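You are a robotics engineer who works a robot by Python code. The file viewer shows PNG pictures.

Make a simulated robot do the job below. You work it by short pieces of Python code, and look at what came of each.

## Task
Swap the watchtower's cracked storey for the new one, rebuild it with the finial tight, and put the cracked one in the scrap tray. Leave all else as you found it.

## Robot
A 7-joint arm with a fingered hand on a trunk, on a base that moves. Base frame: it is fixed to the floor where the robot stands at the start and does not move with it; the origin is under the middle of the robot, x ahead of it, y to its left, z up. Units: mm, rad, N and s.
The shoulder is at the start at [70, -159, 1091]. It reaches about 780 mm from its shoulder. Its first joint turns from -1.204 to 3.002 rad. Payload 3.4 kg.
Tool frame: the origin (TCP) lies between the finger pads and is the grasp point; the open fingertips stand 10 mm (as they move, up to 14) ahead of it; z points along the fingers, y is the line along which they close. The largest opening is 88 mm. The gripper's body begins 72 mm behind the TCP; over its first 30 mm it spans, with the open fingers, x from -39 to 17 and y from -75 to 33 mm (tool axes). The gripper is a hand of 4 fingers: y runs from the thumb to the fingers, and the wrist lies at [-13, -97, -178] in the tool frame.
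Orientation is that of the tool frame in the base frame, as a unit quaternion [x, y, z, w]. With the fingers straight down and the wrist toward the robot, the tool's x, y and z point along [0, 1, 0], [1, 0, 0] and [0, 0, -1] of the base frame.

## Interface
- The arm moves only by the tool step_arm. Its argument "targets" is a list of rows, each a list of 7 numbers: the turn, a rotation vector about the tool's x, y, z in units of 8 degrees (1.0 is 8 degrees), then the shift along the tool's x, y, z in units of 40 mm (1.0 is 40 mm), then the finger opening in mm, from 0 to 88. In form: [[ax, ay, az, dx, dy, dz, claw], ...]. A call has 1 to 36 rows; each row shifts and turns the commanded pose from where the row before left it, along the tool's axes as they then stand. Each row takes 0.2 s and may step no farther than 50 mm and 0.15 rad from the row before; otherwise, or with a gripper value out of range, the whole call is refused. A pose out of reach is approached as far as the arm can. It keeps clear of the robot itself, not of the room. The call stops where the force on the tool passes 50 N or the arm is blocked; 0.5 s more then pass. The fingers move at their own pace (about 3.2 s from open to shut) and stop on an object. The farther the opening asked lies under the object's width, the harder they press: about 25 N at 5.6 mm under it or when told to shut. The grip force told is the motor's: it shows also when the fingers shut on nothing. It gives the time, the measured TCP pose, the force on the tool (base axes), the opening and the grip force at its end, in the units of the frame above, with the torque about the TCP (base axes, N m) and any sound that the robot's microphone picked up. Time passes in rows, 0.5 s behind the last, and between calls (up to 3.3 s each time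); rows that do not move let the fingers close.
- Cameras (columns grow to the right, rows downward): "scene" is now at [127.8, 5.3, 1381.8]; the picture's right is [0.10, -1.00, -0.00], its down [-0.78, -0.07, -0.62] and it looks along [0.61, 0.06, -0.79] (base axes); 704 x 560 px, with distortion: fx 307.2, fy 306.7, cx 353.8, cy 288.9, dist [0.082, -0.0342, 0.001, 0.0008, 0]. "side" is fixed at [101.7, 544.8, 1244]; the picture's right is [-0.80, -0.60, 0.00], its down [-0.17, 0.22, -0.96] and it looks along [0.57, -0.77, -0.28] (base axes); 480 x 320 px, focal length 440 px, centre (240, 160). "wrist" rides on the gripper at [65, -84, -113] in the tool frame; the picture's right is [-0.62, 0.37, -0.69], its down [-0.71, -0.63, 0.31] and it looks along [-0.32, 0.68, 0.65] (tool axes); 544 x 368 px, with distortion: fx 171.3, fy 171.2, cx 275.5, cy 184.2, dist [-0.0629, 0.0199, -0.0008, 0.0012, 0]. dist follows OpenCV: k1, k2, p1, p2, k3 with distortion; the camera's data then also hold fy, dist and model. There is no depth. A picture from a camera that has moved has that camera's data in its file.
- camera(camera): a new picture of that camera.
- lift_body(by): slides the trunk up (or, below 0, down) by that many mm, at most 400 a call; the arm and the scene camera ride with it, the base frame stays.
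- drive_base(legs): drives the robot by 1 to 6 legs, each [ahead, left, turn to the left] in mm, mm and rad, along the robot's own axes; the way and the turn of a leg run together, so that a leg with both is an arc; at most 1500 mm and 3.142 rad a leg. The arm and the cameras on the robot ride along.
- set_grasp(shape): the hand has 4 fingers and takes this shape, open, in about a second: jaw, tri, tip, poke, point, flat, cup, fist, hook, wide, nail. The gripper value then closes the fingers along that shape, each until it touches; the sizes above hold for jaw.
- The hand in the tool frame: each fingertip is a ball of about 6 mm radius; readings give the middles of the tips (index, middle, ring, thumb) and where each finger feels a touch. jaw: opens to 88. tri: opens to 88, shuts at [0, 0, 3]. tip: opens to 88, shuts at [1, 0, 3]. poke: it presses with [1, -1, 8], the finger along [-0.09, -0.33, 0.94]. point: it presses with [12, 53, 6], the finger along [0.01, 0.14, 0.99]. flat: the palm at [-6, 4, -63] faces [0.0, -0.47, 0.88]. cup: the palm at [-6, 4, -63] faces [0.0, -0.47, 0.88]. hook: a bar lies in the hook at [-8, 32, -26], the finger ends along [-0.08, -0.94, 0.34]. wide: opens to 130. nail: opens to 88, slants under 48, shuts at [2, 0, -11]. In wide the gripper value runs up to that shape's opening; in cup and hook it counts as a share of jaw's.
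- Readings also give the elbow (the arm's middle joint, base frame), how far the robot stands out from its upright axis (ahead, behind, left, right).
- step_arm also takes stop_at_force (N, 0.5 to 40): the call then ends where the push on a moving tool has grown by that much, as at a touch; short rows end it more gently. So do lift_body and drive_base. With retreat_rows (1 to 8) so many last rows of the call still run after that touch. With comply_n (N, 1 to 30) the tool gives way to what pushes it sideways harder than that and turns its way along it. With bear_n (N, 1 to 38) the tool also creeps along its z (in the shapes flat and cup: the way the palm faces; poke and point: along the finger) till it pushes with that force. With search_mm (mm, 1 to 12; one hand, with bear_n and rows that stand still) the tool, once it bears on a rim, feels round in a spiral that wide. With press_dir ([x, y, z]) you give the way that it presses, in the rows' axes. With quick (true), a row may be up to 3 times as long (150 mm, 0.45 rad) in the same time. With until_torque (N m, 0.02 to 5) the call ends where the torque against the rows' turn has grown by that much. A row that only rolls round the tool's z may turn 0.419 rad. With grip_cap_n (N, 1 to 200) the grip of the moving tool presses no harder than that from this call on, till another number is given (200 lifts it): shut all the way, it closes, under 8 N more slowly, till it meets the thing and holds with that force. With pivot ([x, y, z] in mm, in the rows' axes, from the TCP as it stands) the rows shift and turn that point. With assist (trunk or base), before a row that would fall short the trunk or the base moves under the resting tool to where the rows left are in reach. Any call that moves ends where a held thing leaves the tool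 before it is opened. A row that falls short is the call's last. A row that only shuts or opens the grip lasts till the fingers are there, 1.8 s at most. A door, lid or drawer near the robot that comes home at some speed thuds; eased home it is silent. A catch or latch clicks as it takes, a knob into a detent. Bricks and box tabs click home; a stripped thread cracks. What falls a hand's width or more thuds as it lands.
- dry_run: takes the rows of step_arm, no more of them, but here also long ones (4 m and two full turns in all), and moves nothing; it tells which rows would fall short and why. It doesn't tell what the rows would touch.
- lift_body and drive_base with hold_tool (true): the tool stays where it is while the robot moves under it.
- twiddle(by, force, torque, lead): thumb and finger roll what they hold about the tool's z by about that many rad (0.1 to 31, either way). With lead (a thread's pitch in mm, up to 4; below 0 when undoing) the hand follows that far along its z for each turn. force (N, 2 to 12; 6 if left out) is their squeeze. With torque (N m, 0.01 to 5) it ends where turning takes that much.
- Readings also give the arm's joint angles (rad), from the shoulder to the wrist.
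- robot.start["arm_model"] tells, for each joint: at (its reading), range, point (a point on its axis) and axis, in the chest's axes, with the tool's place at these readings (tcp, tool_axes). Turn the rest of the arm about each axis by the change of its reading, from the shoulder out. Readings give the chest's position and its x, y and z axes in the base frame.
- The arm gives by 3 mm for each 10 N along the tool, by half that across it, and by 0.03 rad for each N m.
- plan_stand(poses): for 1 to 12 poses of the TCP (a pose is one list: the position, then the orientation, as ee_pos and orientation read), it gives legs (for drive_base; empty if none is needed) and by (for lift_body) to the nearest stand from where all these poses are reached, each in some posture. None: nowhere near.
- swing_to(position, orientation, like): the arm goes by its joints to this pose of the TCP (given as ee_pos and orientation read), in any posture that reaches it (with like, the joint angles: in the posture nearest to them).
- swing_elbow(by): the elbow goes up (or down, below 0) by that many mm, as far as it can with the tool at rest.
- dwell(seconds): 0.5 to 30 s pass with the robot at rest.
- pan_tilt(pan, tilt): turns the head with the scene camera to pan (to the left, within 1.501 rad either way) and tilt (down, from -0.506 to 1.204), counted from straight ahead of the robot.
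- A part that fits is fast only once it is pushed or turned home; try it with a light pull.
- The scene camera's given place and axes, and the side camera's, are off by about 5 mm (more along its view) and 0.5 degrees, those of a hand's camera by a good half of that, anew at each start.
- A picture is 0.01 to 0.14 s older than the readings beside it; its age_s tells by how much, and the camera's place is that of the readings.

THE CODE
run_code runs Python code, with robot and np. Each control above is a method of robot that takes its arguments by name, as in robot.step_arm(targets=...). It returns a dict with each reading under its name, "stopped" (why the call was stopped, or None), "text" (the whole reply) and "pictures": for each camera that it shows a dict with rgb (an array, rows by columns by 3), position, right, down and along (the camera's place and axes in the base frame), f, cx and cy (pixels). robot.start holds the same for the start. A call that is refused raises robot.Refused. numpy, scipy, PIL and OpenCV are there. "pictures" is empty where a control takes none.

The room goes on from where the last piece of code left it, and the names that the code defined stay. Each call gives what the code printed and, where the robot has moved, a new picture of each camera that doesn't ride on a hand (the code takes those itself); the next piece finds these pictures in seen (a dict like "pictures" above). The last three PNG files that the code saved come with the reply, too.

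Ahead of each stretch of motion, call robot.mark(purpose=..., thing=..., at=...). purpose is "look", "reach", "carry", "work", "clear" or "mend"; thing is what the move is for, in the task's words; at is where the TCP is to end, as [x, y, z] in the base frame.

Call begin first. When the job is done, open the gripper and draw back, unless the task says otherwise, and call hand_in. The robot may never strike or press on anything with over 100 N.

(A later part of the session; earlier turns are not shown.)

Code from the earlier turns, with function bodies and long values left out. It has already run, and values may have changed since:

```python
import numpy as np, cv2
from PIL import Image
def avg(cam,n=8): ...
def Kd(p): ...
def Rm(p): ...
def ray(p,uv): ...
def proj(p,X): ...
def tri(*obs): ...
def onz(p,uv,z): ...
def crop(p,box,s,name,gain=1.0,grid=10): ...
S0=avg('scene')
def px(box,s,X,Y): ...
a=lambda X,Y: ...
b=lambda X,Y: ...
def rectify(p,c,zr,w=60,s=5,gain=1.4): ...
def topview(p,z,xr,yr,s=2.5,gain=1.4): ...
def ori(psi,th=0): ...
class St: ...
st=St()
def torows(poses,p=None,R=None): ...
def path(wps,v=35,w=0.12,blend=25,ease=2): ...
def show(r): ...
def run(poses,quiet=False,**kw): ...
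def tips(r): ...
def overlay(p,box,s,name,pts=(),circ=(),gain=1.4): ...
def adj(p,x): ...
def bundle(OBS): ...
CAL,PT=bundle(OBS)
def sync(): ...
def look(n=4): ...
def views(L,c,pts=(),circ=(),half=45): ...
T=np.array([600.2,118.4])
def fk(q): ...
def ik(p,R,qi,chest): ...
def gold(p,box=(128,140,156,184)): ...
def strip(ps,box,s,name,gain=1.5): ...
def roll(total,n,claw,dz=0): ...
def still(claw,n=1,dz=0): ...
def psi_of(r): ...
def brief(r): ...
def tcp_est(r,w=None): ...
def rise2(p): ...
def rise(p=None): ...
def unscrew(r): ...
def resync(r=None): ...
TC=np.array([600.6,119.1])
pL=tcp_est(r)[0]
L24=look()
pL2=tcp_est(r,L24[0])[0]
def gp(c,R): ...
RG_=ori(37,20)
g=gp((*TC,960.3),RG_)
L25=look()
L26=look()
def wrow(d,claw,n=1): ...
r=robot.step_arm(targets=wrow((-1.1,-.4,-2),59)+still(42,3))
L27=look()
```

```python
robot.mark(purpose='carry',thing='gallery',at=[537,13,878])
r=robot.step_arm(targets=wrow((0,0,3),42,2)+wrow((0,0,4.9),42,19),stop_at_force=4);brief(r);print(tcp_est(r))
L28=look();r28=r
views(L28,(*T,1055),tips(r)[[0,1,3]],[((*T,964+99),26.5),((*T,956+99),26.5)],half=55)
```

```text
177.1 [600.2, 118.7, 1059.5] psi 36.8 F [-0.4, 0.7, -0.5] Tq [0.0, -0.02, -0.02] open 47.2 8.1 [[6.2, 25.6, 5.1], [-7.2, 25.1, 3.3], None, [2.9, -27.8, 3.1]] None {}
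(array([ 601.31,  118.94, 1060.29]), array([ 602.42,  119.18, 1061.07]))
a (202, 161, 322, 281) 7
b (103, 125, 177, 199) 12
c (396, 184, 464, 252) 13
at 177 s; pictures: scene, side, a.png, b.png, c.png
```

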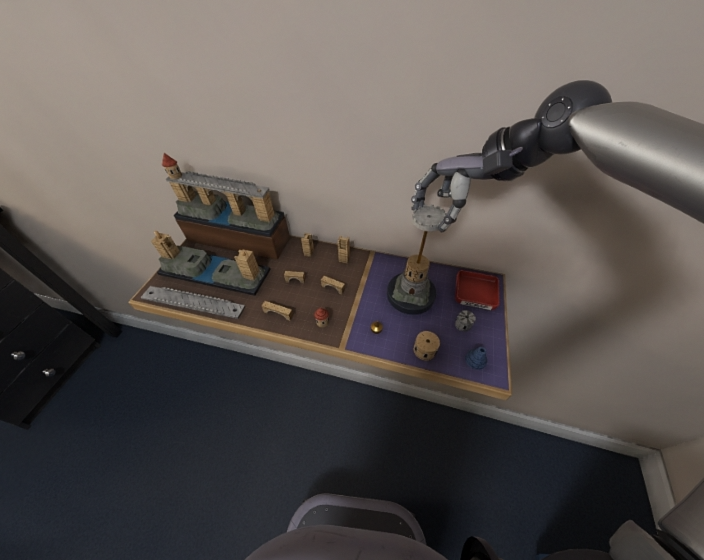

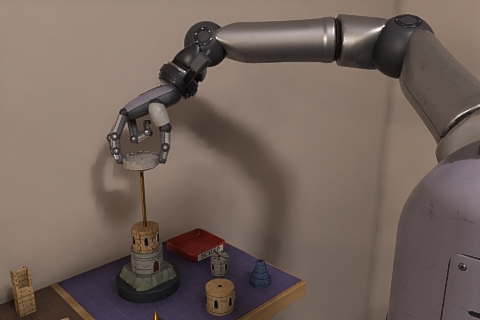

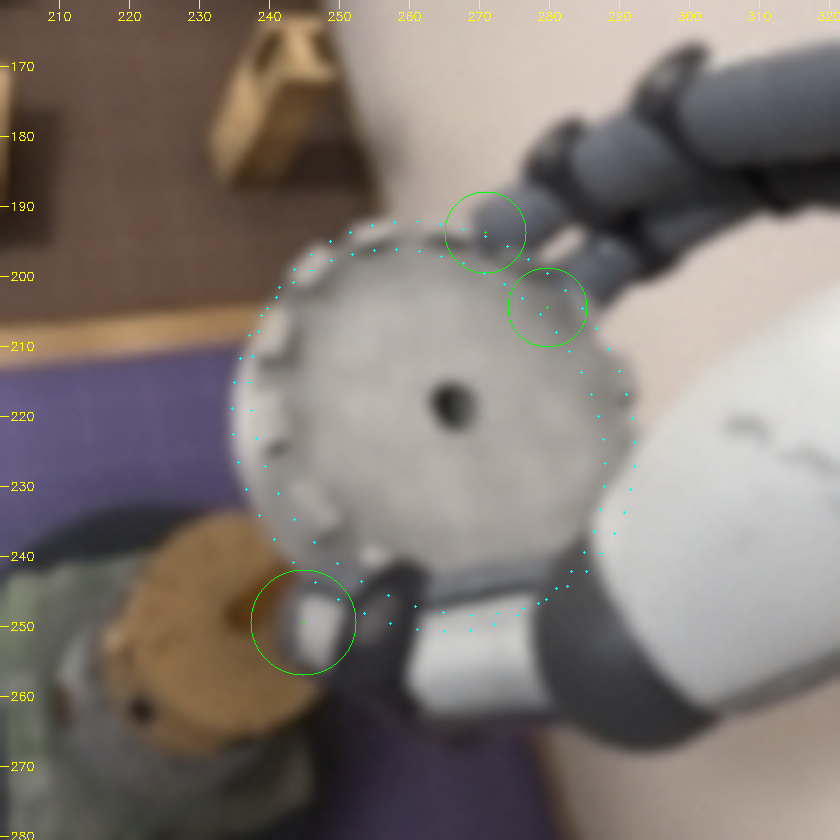

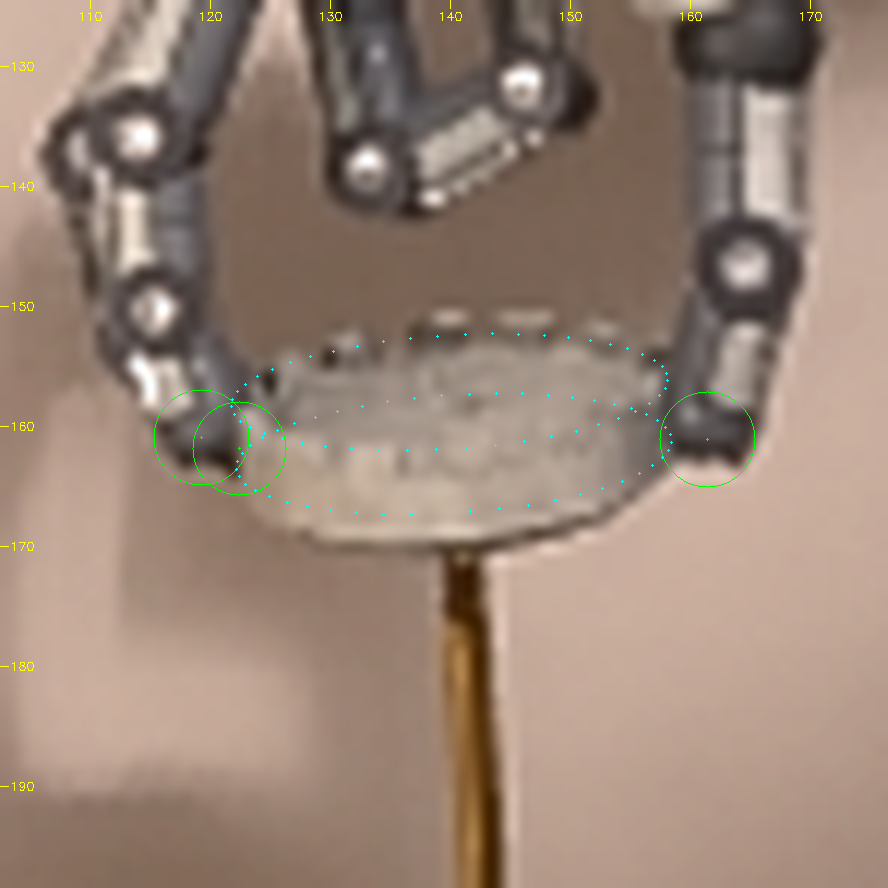

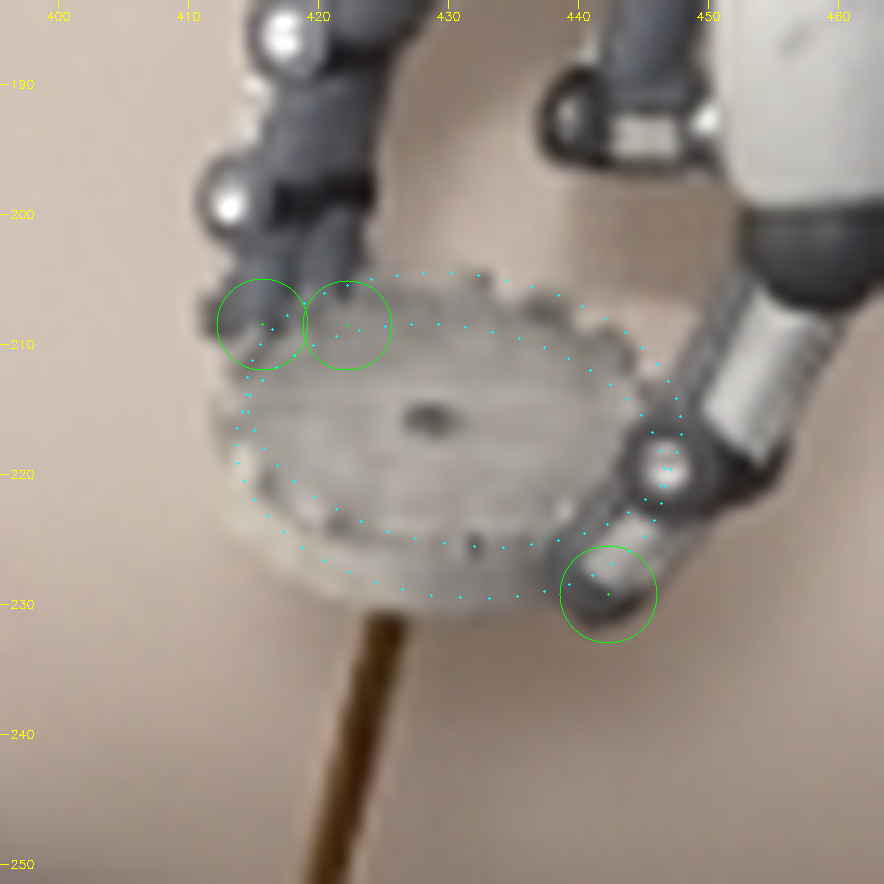

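```python
resync();st.R=RG_
R2_=ori(37,26);g2=gp((536.6,14.1,0),R2_)
r=run(path([((st.p[0],st.p[1],1068),None,None),((555,45,1062),None,None),((*g2[:2],985),R2_,None),((*g2[:2],890),None,None)],v=28,blend=30,ease=3),quiet=True);brief(r)
L29=look();r29=r;print(tcp_est(r,L29[0]),g2)
c=tcp_est(r,L29[0])[0]+st.R.apply([0,0,3])
views(L29,(536.6,14.1,880),tips(r)[[0,1,3]],[(c+[0,0,4],26.5),(c-[0,0,4],26.5),((536.6,14.1,845),15.5)],half=50)
```

```text
180.1 [536.3, 12.5, 889.5] psi 36.8 F [-0.2, -0.8, -0.8] Tq [0.01, 0.01, 0.03] open 46.8 7.3 [[6.0, 24.3, 5.1], [-7.1, 25.2, 4.2], None, [1.5, -28.1, 3.5]] None {}
(array([536.7 ,  12.2 , 889.17]), array([537.11,  11.9 , 888.84])) [537.39  13.05   2.7 ]
a (209, 166, 315, 272) 8
b (189, 222, 249, 282) 15
c (442, 288, 494, 340) 17
at 180 s; pictures: scene, side, a.png, b.png, c.png
```

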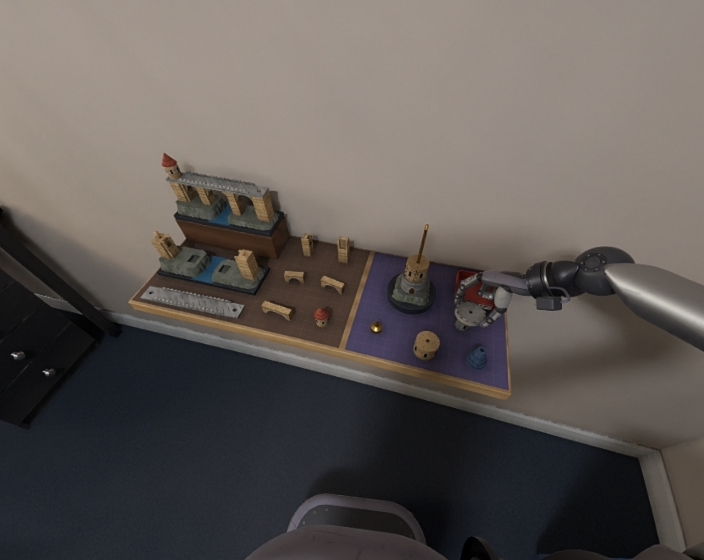

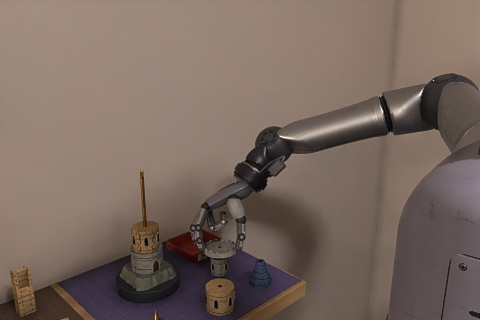

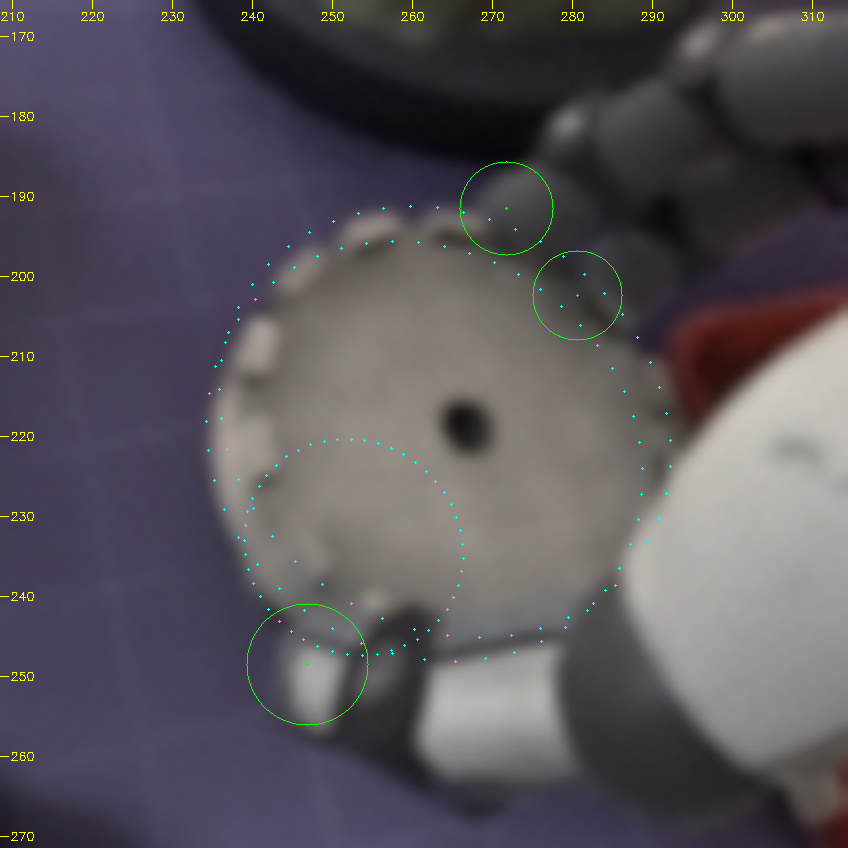

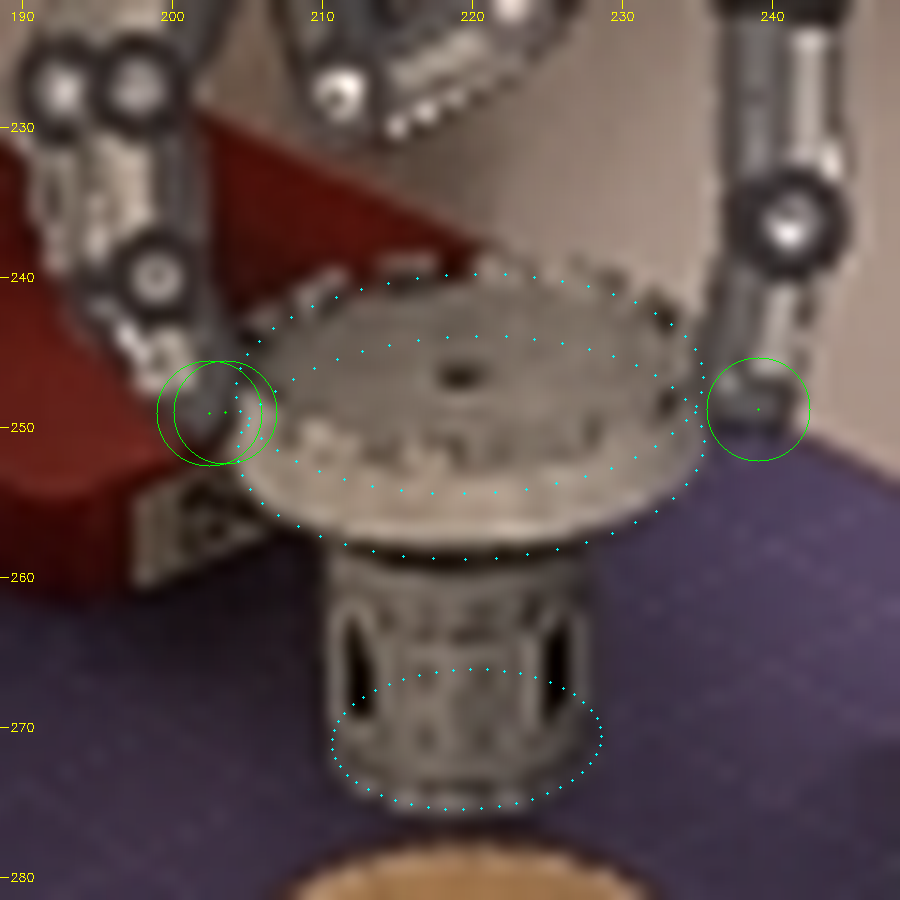

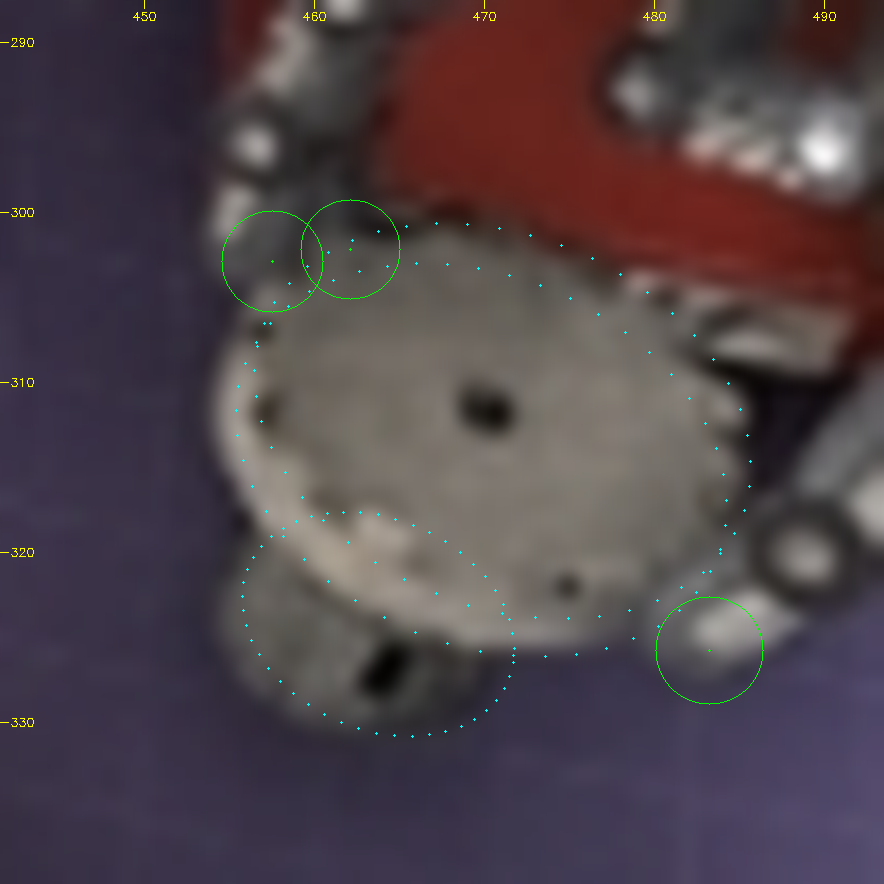

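```python
r=robot.step_arm(targets=wrow((.2,.3,-3),42,2)+wrow((0,0,-1.5),42,8),stop_at_force=2.0);brief(r);pG=tcp_est(r)[0];print(pG)
if r['stopped']:
    robot.mark(purpose='clear',thing='gallery',at=[537,13,920])
    r=robot.step_arm(targets=still(64,1));brief(r);st.g=64
L30=look();r30=r;pG2=tcp_est(r,L30[0])[0];print(pG2)
views(L30,(536.6,14.1,880),tips(r)[[0,1,3]],[((536.6,14.1,880),26.5),((536.6,14.1,872),26.5),((536.6,14.1,845),15.5)],half=50)
```

```text
181.4 [537.2, 13.6, 885.0] psi 36.8 F [-0.4, 0.3, 0.8] Tq [-0.01, 0.04, 0.01] open 46.8 7.9 [[6.2, 24.4, 5.1], [-7.3, 25.6, 2.7], None, [0.9, -27.2, 2.9]] stopped in row 4: the force on the tool changed by as much as was asked; the commanded pose now lies on the row's line, as far along as the tool got {}
[537.25  13.55 885.82]
182.9 [537.3, 13.7, 884.9] psi 36.8 F [-0.06, 0.03, 0.2] Tq [-0.02, -0.01, 0.01] open 65.1 0.1 None None {}
[537.4   13.65 885.72]
a (209, 166, 317, 274) 8
b (189, 222, 249, 282) 15
c (442, 288, 494, 340) 17
at 183 s; pictures: scene, side, a.png, b.png, c.png
```

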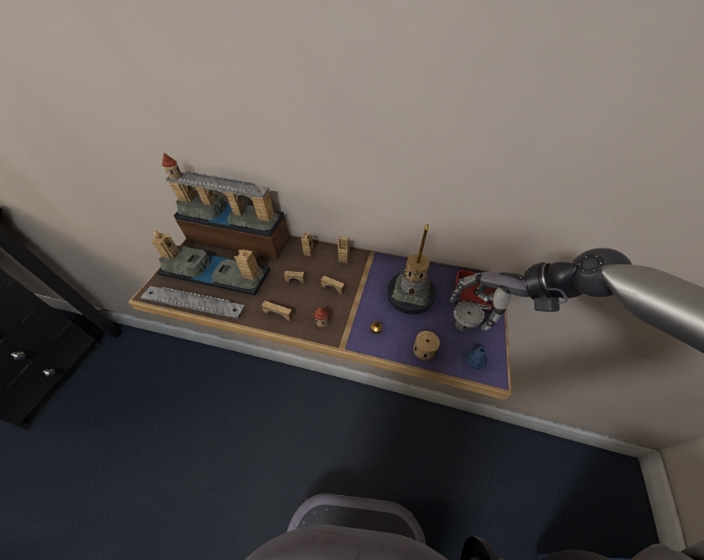

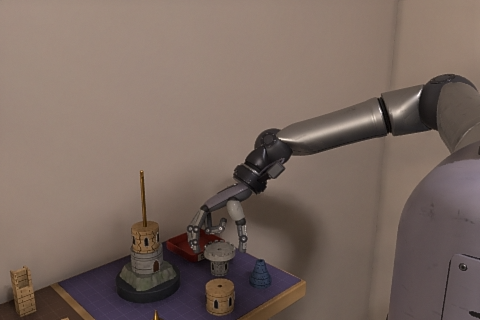

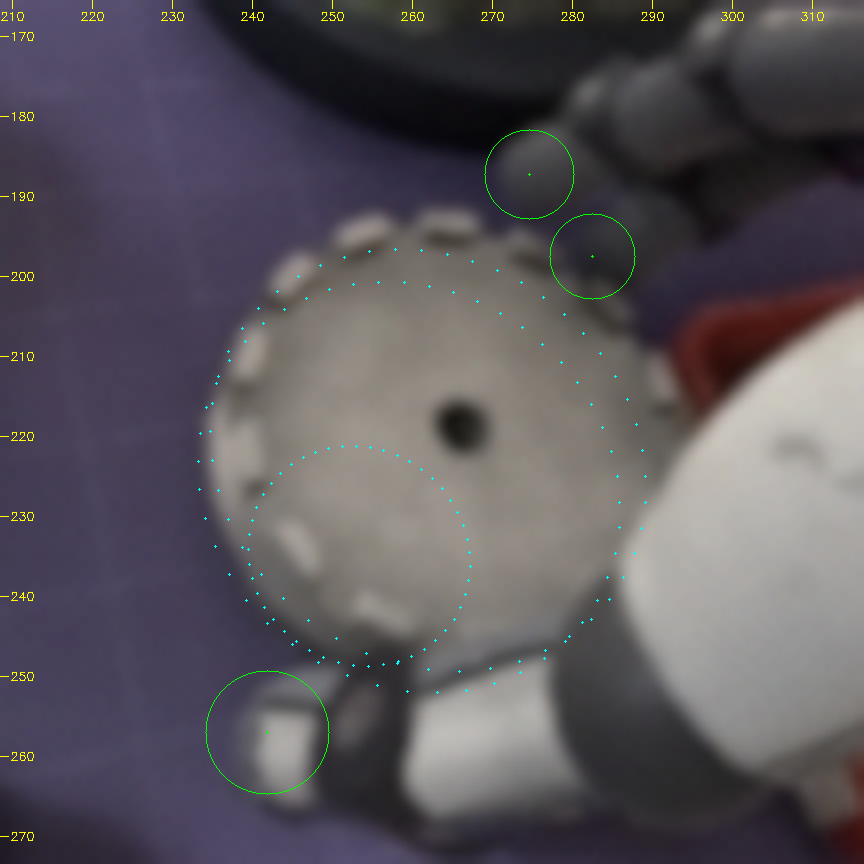

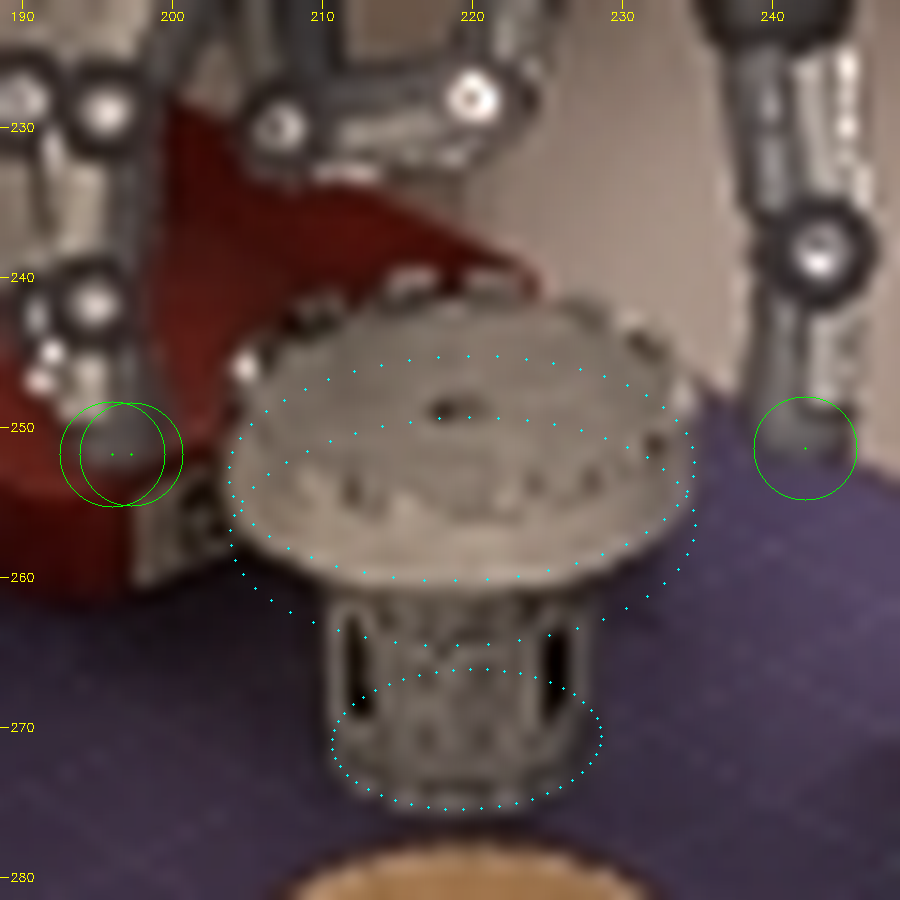

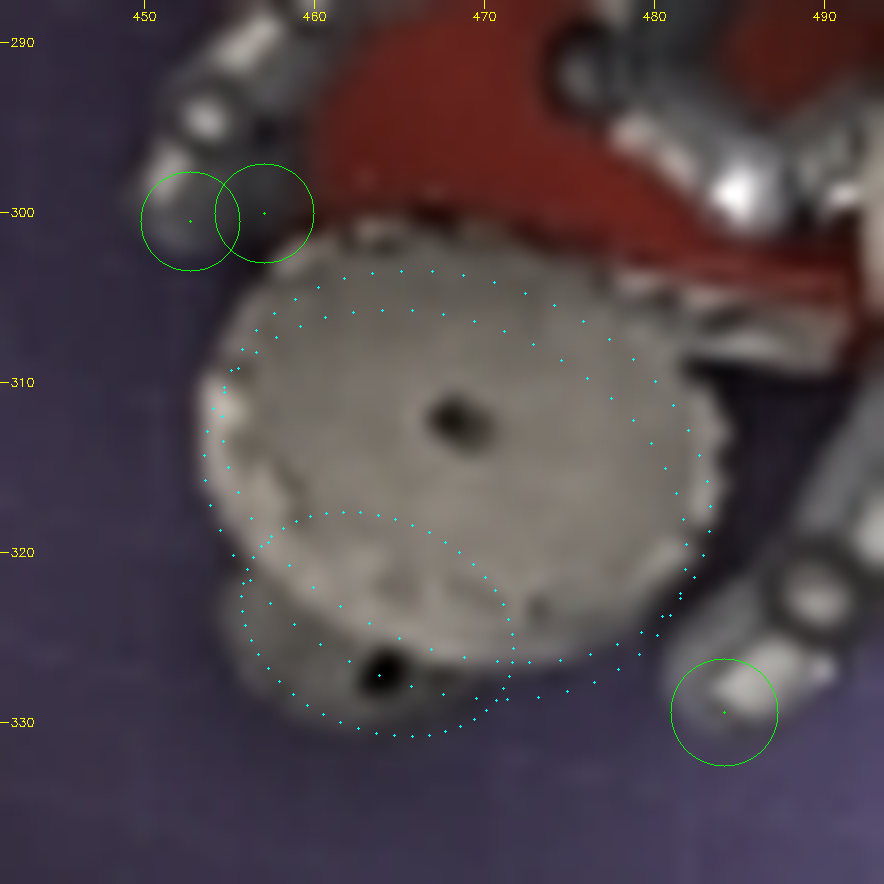

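```python
overlay(L30[1],(115,205,175,265),14,'a.png',[],[((*T,951),21.5),((*T,915.5),21.5)])
N=np.array([470.9,95.2])
overlay(L30[1],(195,270,245,320),16,'b.png',[],[((*N,881),21.5),((*N,845),21.5)])
Image.fromarray(topview(adj(S0,CAL['S']),862,(560,720),(-100,60),6)).save('c.png')
```

```text
at 183 s; pictures: a.png, b.png, c.png
```

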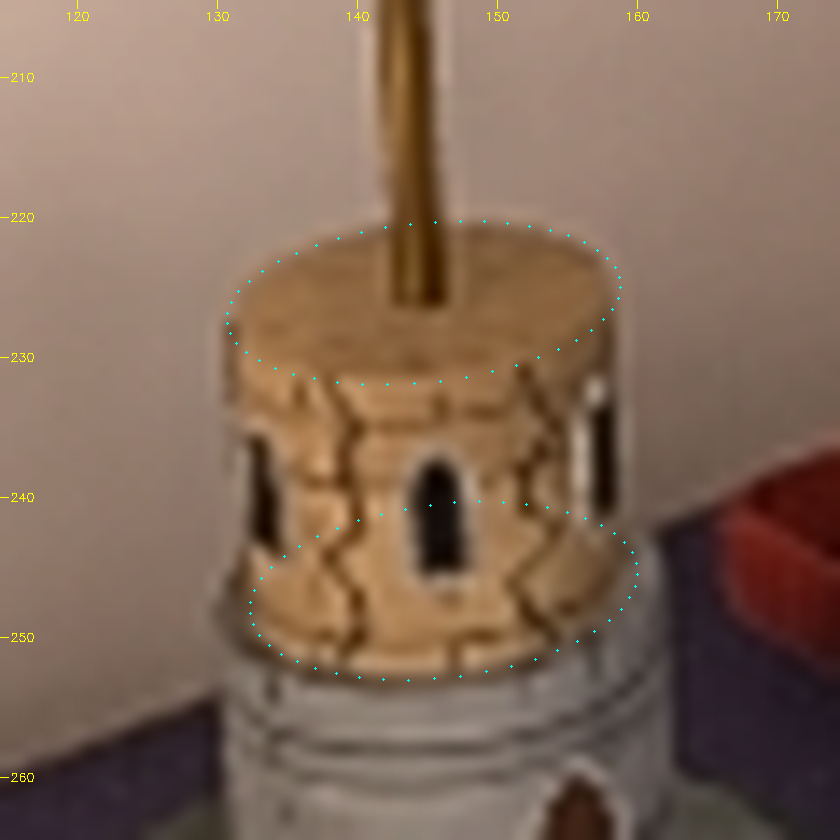

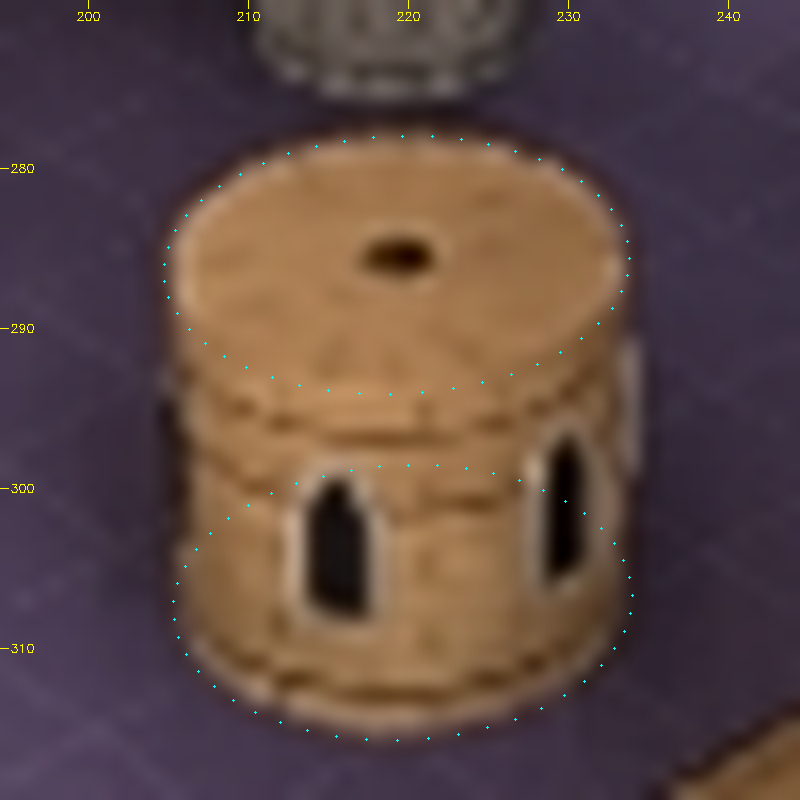

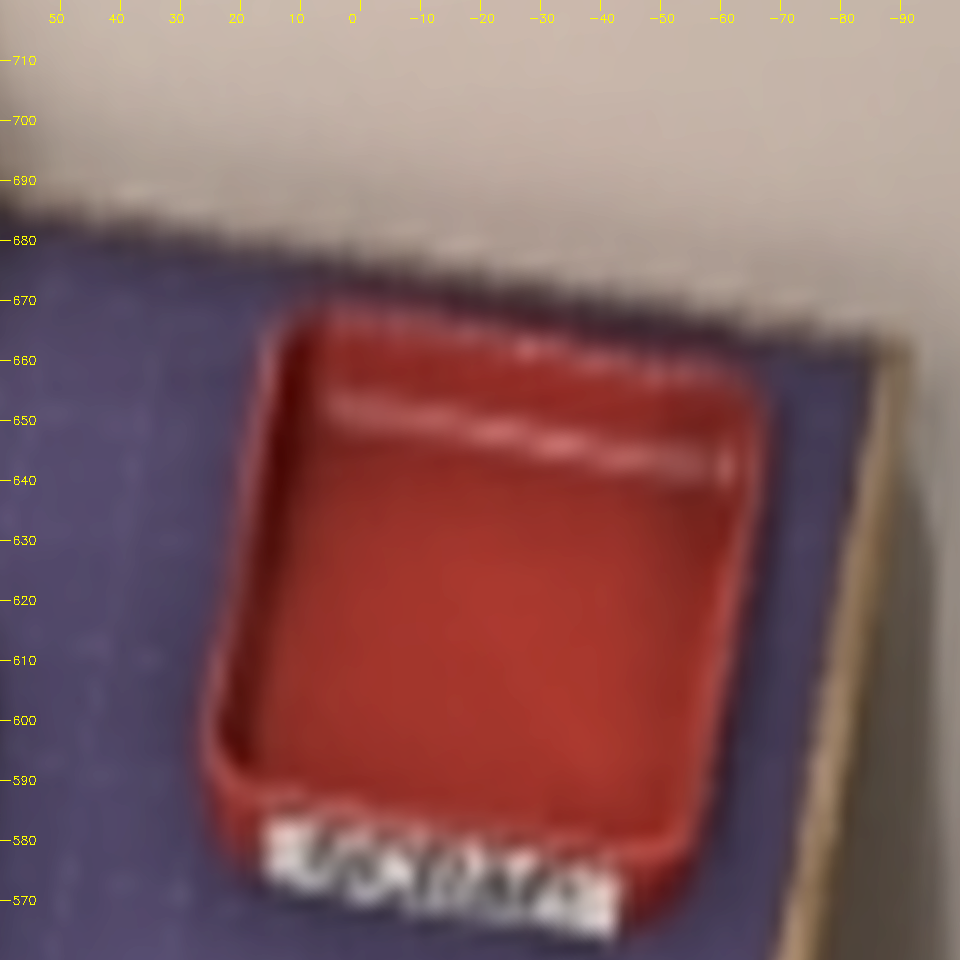

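```python
st.p=pG2.copy();st.R=R2_
RS=ori(50,20);g=gp((*TC,941.5),RS);print(g)
robot.mark(purpose='reach',thing='cracked storey',at=[float(x) for x in g])
h=np.array([-np.sin(np.radians(50)),np.cos(np.radians(50))])
r=run(path([((*pG2[:2],930),None,64),((*(g[:2]-h*28+[-28,-34]),1045),RS,60),((*g[:2],1070),None,58),((*g[:2],985),None,56)],v=32,blend=28,ease=3),quiet=True);brief(r)
resync();st.R=RS;print(st.p)
r=run(path([(g,None,54)],v=5,ease=0),quiet=True,stop_at_force=3);brief(r)
L31=look();r31=r;print(tcp_est(r,L31[0]))
views(L31,(*T,975),tips(r)[[0,1,3]],[((*T,951),21.3)],half=75)
```

```text
[601.39 118.44 944.32]
186.2 [600.1, 118.8, 984.2] psi 49.8 F [0.2, 0.0, -0.2] Tq [0.0, 0.01, 0.04] open 57.6 0.0 None None {}
[600.55 118.68 984.27]
188.3 [602.7, 119.0, 945.1] psi 49.8 F [-0.6, 0.1, 0.5] Tq [-0.02, -0.04, -0.01] open 55.8 0.1 None None {}
(array([602.9 , 118.43, 945.27]), array([603.09, 117.85, 945.45]))
a (181, 105, 375, 299) 4
b (94, 162, 192, 260) 9
c (380, 211, 462, 293) 10
at 188 s; pictures: scene, side, a.png, b.png, c.png
```

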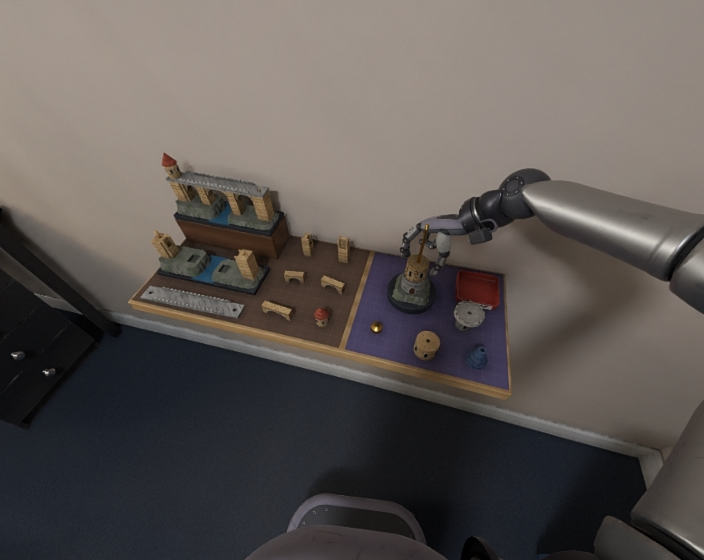

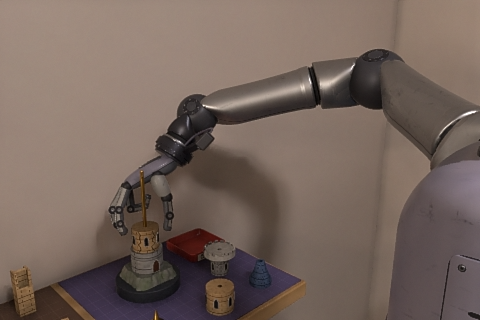

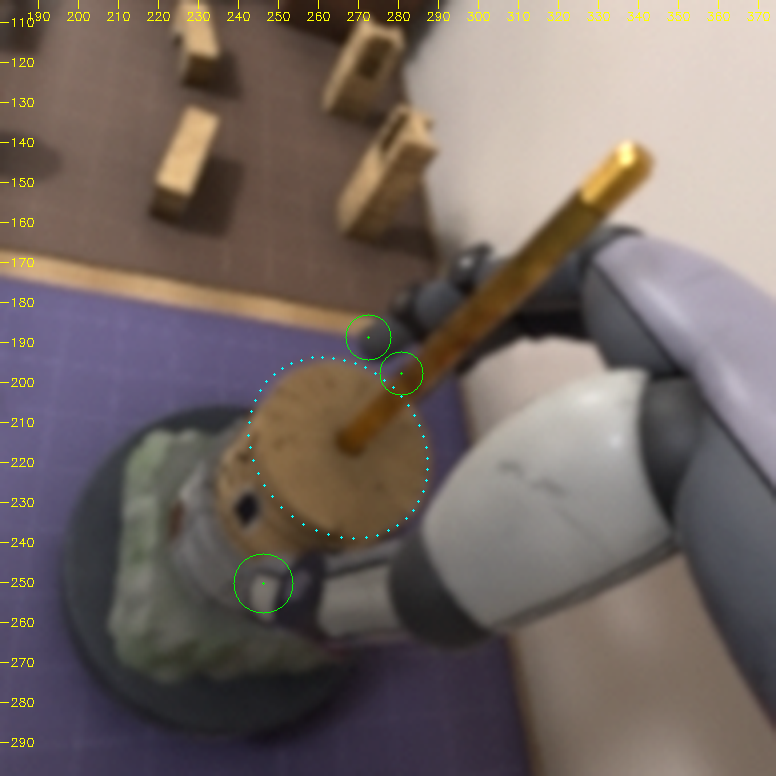

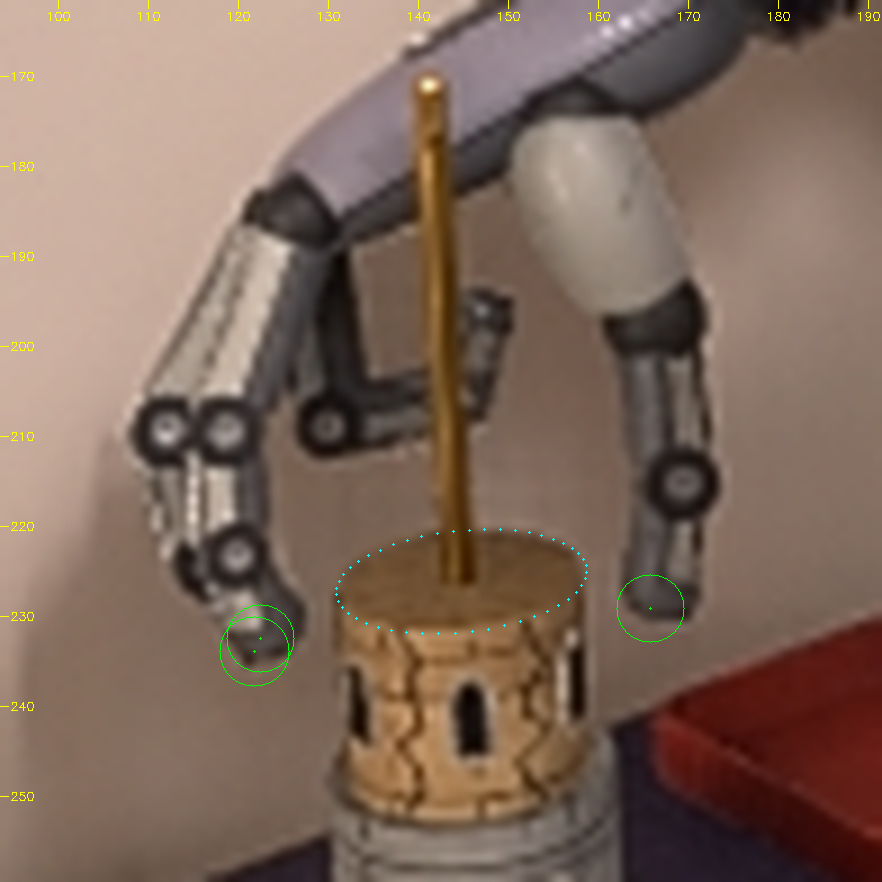

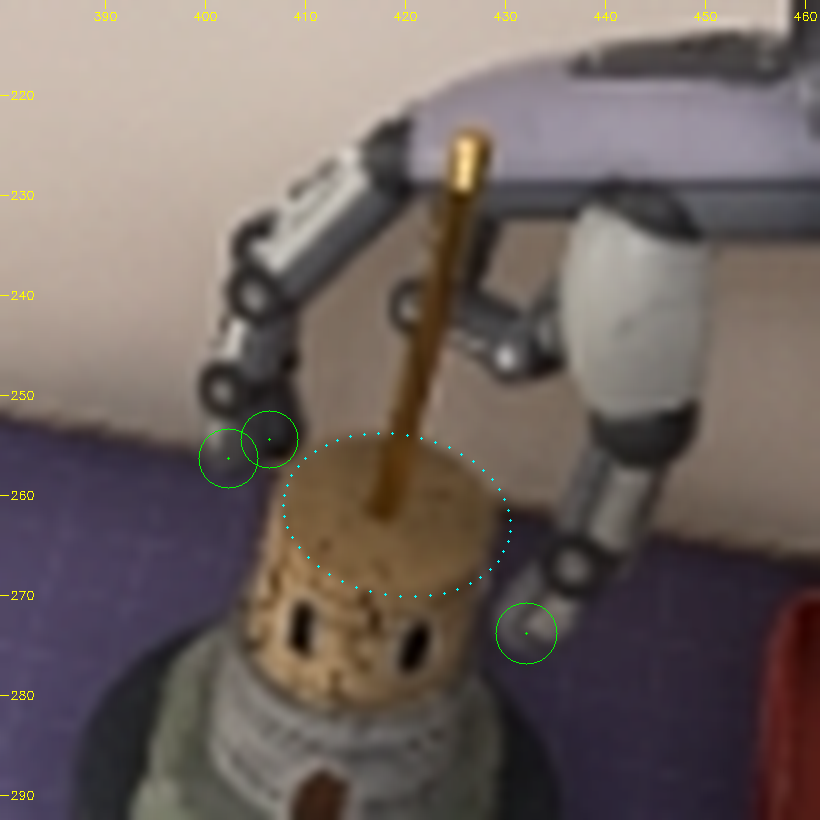

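```python
r=robot.step_arm(targets=wrow((-.8,0,-2.5),50)+still(32,3));brief(r);print(r['fingertips'],tcp_est(r));st.g=32
L32=look();r32=r
robot.mark(purpose='carry',thing='cracked storey',at=[621,-20,875])
r=robot.step_arm(targets=wrow((0,0,3),32,2)+wrow((0,0,4.9),32,27),stop_at_force=4);brief(r);print(tcp_est(r))
L33=look();r33=r
views(L33,(*T,1065),tips(r)[[0,1,3]],[((*T,951+138.3),21.3),((*T,915.5+138.3),21.3)],half=55)
```

```text
190.1 [601.3, 117.5, 943.0] psi 49.8 F [-0.01, -0.12, -0.4] Tq [-0.02, -0.01, -0.02] open 34.1 8.1 [[5.5, 20.5, 3.0], [-5.4, 20.2, 4.3], None, [-0.3, -20.1, 3.5]] None {}
[[6.5, 24.3, 3.8], [-7.3, 24.0, 4.1], [-20.8, -5.8, -51.9], [0.0, -23.8, 2.5]] (array([601.35, 118.28, 942.92]), array([601.4 , 119.06, 942.85]))
196.5 [600.2, 118.6, 1080.0] psi 49.8 F [0.0, 1.3, 0.4] Tq [0.01, 0.03, 0.0] open 33.9 7.8 [[5.8, 19.8, 3.1], [-5.8, 20.1, 4.6], None, [-0.3, -20.1, 3.4]] None {}
(array([ 600.95,  117.93, 1080.47]), array([ 601.7 ,  117.26, 1080.95]))
a (201, 165, 315, 279) 7
b (103, 118, 177, 192) 12
c (397, 179, 465, 247) 13
at 196 s; pictures: scene, side, a.png, b.png, c.png
```

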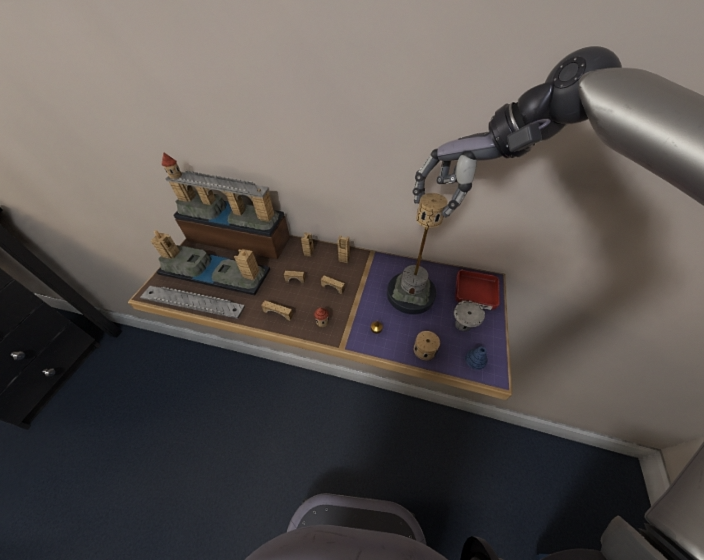

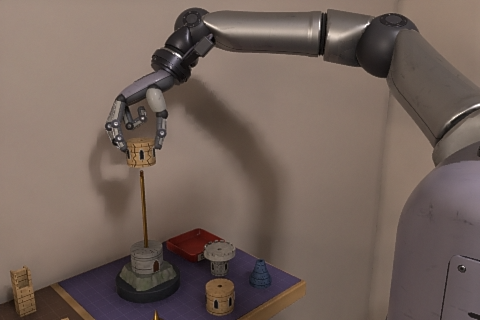

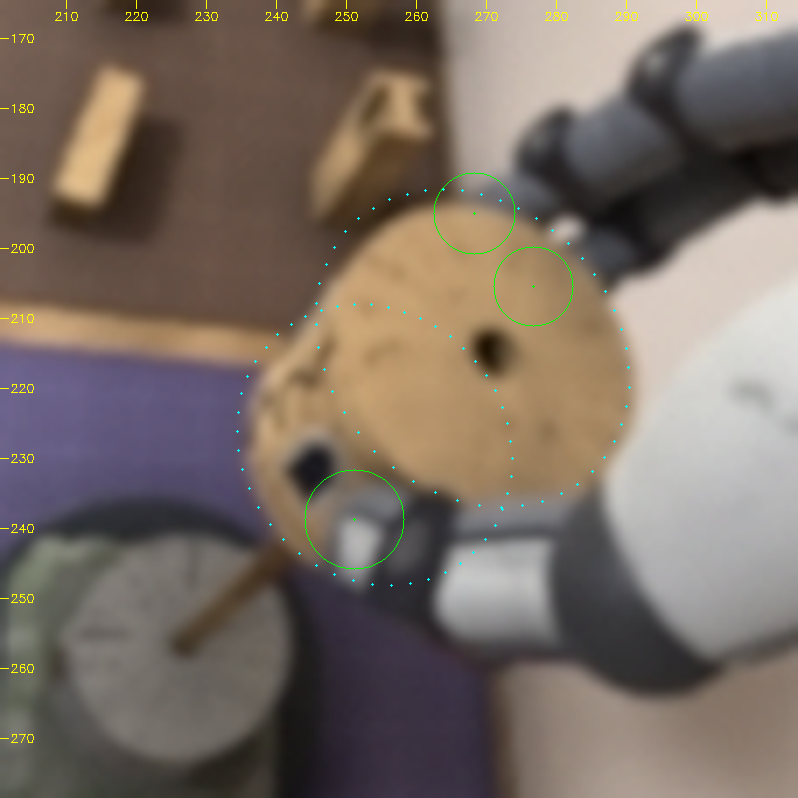

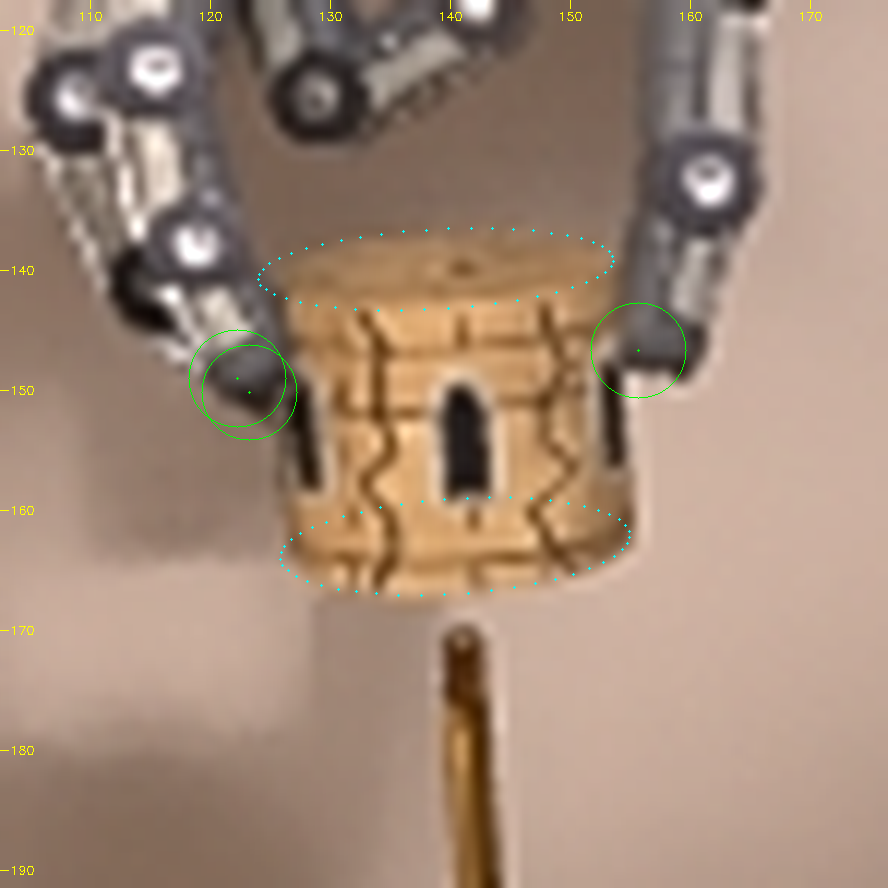

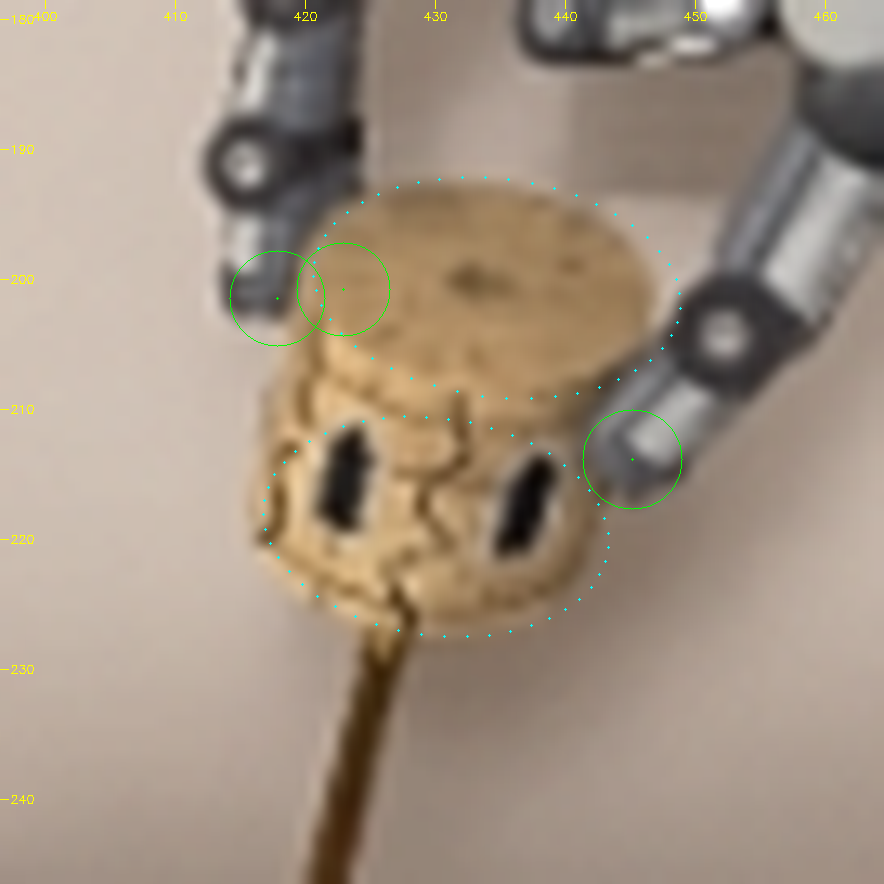

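```python
resync();st.R=RS
RT=ori(10,20)
r=run(path([((600,50,1082),ori(35,20),None),((616,-22,990),RT,None),((617,-22,888),None,None)],v=30,blend=35,ease=3),quiet=True);brief(r)
r=robot.step_arm(targets=wrow((0,0,-4),32,2)+wrow((0,0,-1.7),32,8),stop_at_force=2.0);brief(r);pC=tcp_est(r)[0];print(pC)
L34=look()
views(L34,(617,-20,870),tips(r)[[0,1,3]],[],half=80)
```

```text
199.4 [615.6, -20.5, 888.3] psi 10.0 F [0.7, 0.0, -0.3] Tq [-0.02, 0.03, -0.02] open 34.2 8.0 [[6.5, 19.8, 3.1], [-5.4, 20.3, 4.2], None, [-0.2, -20.6, 2.9]] None {}
201.4 [617.5, -21.3, 875.7] psi 10.0 F [-0.7, 0.8, 0.8] Tq [0.03, -0.03, -0.02] open 34.2 8.3 [[6.0, 20.3, 3.3], [-5.4, 20.4, 4.7], None, [-1.2, -19.4, 2.0]] stopped in row 7: the force on the tool changed by as much as was asked; the commanded pose now lies on the row's line, as far along as the tool got {}
[617.54 -21.23 876.26]
a (176, 133, 348, 305) 5
b (154, 195, 240, 281) 10
c (440, 248, 516, 324) 11
at 201 s; pictures: scene, side, a.png, b.png, c.png
```

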